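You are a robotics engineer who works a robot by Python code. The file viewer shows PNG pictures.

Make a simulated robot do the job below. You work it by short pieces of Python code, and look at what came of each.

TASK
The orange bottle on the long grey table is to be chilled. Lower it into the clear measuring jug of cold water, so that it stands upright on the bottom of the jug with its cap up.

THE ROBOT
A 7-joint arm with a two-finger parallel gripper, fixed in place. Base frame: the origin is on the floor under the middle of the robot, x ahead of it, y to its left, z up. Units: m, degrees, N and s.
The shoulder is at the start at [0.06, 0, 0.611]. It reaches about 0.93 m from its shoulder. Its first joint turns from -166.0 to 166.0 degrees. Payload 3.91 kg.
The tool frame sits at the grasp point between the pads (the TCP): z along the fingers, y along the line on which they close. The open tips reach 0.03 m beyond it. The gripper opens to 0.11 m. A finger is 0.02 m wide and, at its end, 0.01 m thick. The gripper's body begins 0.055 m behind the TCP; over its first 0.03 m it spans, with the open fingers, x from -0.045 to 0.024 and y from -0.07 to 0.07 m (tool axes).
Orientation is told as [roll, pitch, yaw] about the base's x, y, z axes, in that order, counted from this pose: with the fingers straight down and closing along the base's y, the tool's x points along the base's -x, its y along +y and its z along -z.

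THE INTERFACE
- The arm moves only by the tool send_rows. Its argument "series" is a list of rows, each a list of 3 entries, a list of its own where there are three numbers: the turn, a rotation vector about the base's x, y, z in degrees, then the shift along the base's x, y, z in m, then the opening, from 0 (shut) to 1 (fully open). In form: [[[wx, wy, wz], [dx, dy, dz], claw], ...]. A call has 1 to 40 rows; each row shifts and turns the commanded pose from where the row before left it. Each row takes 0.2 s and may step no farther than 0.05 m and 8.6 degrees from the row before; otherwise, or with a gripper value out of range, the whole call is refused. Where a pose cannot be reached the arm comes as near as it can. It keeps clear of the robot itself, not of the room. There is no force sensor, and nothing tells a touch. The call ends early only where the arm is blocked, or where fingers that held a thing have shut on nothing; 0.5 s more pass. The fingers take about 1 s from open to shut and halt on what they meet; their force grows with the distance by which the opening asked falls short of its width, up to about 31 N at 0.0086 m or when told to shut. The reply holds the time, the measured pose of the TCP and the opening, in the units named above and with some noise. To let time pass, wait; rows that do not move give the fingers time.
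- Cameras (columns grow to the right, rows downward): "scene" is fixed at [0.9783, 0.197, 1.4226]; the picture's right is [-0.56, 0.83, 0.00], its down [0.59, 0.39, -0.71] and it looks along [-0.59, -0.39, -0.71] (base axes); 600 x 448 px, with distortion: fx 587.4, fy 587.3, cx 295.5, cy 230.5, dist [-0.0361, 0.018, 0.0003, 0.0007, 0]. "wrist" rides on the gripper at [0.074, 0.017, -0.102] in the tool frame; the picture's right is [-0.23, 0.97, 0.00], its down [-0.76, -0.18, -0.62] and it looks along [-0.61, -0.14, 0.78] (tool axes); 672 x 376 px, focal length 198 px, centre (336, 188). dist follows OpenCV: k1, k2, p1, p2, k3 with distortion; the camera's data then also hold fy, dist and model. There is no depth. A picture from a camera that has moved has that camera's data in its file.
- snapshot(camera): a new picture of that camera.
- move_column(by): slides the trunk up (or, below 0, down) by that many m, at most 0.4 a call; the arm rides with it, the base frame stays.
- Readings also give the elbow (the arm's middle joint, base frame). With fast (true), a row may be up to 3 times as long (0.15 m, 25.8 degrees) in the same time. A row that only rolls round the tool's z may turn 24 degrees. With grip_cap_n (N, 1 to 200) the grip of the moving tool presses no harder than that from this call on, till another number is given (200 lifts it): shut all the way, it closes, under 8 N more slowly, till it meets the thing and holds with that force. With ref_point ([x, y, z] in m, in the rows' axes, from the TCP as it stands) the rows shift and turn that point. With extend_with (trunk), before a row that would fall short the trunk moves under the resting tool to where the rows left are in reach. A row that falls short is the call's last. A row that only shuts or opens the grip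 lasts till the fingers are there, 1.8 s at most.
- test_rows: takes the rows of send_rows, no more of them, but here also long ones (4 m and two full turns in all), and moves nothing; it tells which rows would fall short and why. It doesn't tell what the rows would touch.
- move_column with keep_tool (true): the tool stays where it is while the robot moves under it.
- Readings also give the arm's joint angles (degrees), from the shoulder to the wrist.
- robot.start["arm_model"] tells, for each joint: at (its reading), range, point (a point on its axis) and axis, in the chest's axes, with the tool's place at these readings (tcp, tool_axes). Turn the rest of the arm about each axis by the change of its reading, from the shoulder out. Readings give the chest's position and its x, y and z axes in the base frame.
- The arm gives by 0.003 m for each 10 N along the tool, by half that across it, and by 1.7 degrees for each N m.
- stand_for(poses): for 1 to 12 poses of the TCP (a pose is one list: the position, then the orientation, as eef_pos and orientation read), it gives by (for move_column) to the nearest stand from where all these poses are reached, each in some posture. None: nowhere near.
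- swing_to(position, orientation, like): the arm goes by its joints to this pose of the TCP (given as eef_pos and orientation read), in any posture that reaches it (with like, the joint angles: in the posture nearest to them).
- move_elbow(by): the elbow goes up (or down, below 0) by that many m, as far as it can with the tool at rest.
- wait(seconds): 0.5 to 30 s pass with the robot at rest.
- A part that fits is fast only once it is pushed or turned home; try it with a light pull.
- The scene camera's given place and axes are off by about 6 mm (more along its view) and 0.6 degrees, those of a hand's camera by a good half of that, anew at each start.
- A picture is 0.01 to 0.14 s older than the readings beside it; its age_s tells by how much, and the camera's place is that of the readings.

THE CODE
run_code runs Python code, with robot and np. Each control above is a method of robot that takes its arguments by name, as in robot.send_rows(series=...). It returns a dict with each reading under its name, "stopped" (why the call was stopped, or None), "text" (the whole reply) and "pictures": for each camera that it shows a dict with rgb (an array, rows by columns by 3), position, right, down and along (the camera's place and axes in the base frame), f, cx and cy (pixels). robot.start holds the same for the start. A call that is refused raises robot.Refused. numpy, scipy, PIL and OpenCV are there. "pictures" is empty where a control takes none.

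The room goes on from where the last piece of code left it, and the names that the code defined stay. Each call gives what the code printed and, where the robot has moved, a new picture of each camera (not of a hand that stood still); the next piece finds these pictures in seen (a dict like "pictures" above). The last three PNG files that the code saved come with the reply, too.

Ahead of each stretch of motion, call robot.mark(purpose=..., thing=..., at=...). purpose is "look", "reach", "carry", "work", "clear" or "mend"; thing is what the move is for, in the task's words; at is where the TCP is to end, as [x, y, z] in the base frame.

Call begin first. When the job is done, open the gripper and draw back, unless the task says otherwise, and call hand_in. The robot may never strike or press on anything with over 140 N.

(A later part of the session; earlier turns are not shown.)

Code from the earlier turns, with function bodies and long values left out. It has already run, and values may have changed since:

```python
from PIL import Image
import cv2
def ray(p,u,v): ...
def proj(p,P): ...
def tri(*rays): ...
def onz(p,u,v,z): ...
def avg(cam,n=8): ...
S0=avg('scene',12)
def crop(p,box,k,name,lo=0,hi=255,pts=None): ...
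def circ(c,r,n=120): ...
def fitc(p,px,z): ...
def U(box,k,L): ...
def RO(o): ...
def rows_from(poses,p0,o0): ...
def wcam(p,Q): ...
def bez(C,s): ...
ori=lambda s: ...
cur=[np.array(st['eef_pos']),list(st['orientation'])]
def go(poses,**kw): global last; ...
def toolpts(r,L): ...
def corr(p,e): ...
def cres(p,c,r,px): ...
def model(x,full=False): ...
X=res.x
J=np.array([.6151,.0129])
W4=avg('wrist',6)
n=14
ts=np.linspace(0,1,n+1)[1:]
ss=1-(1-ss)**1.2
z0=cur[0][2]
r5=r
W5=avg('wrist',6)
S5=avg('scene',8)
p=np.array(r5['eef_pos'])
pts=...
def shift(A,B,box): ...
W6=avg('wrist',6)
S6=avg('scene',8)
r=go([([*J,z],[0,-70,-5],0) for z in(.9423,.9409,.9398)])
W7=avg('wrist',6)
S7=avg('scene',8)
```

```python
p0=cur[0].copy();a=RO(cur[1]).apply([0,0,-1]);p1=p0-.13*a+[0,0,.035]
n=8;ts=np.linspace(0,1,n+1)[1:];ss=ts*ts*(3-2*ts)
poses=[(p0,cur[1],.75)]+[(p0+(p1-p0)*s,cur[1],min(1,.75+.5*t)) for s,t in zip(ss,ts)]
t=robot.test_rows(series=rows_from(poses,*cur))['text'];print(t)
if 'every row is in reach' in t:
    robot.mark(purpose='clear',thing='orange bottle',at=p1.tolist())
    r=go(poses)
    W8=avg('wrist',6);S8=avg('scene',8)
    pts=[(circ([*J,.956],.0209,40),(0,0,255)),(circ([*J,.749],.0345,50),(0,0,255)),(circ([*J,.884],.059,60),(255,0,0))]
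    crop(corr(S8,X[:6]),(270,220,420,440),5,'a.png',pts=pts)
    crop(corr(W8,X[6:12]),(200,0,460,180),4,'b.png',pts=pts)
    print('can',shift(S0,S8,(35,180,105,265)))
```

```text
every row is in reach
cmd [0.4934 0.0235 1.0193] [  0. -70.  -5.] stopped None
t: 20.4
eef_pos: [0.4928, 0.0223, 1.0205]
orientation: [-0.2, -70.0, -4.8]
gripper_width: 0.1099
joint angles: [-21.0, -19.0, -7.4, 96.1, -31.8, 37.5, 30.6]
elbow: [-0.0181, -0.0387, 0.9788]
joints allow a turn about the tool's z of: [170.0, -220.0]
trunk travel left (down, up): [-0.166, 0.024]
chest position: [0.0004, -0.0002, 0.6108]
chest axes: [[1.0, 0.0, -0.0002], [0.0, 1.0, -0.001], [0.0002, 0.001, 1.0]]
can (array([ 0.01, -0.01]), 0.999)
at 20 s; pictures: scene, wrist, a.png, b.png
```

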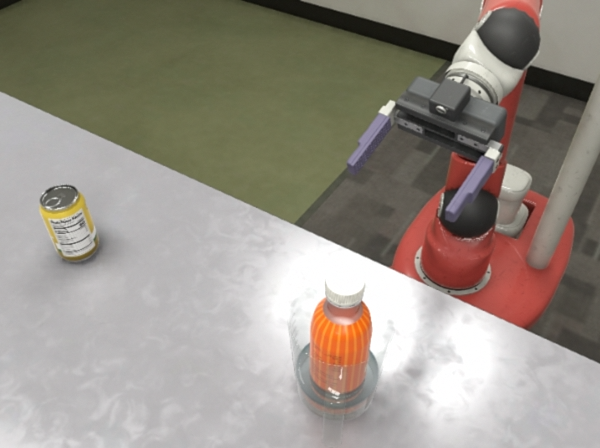

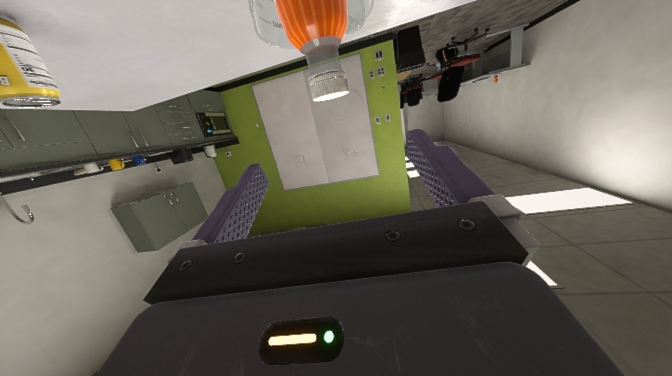

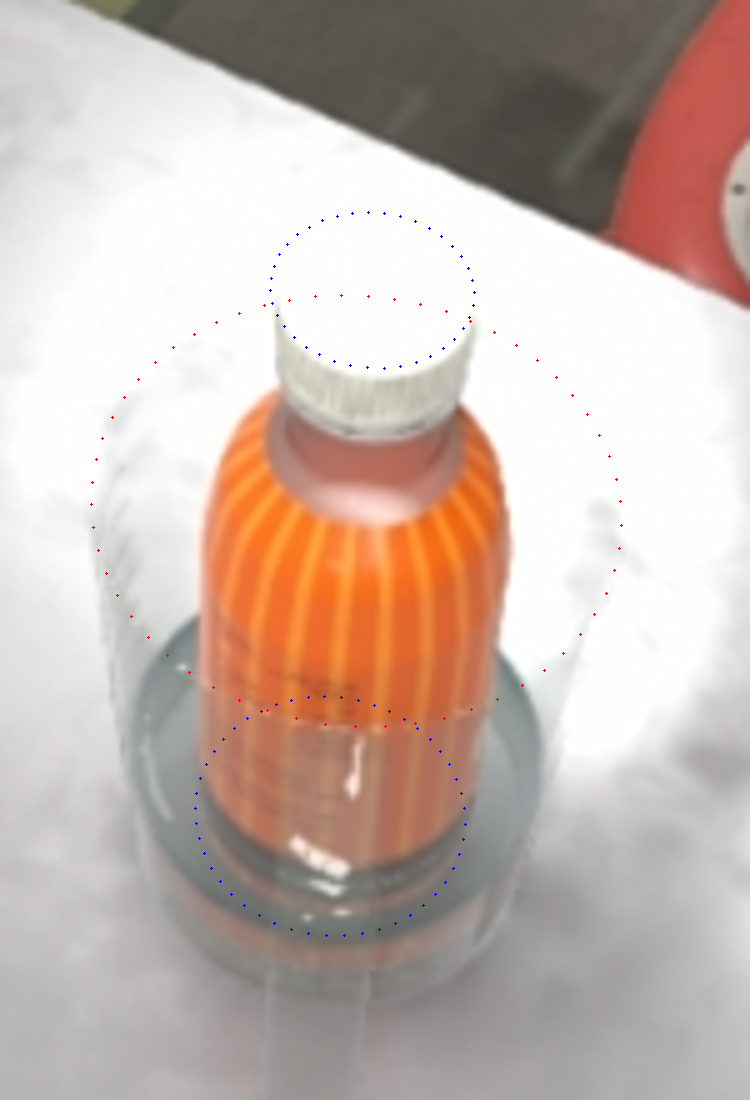

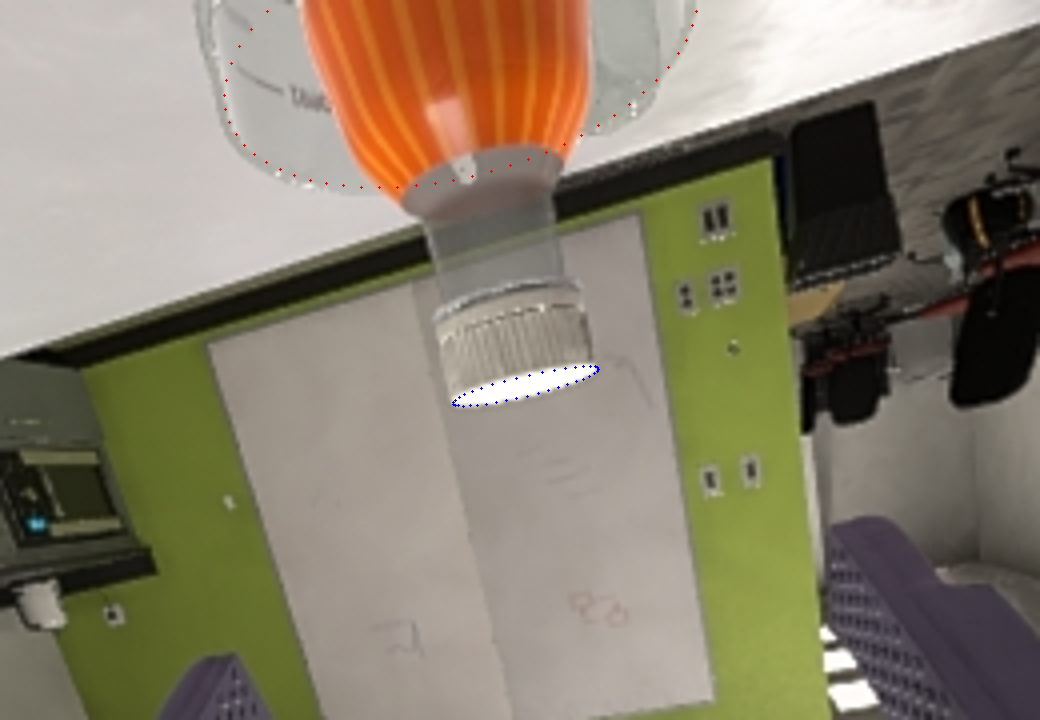

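Request:
hand_in()

```text
Handed in.
```

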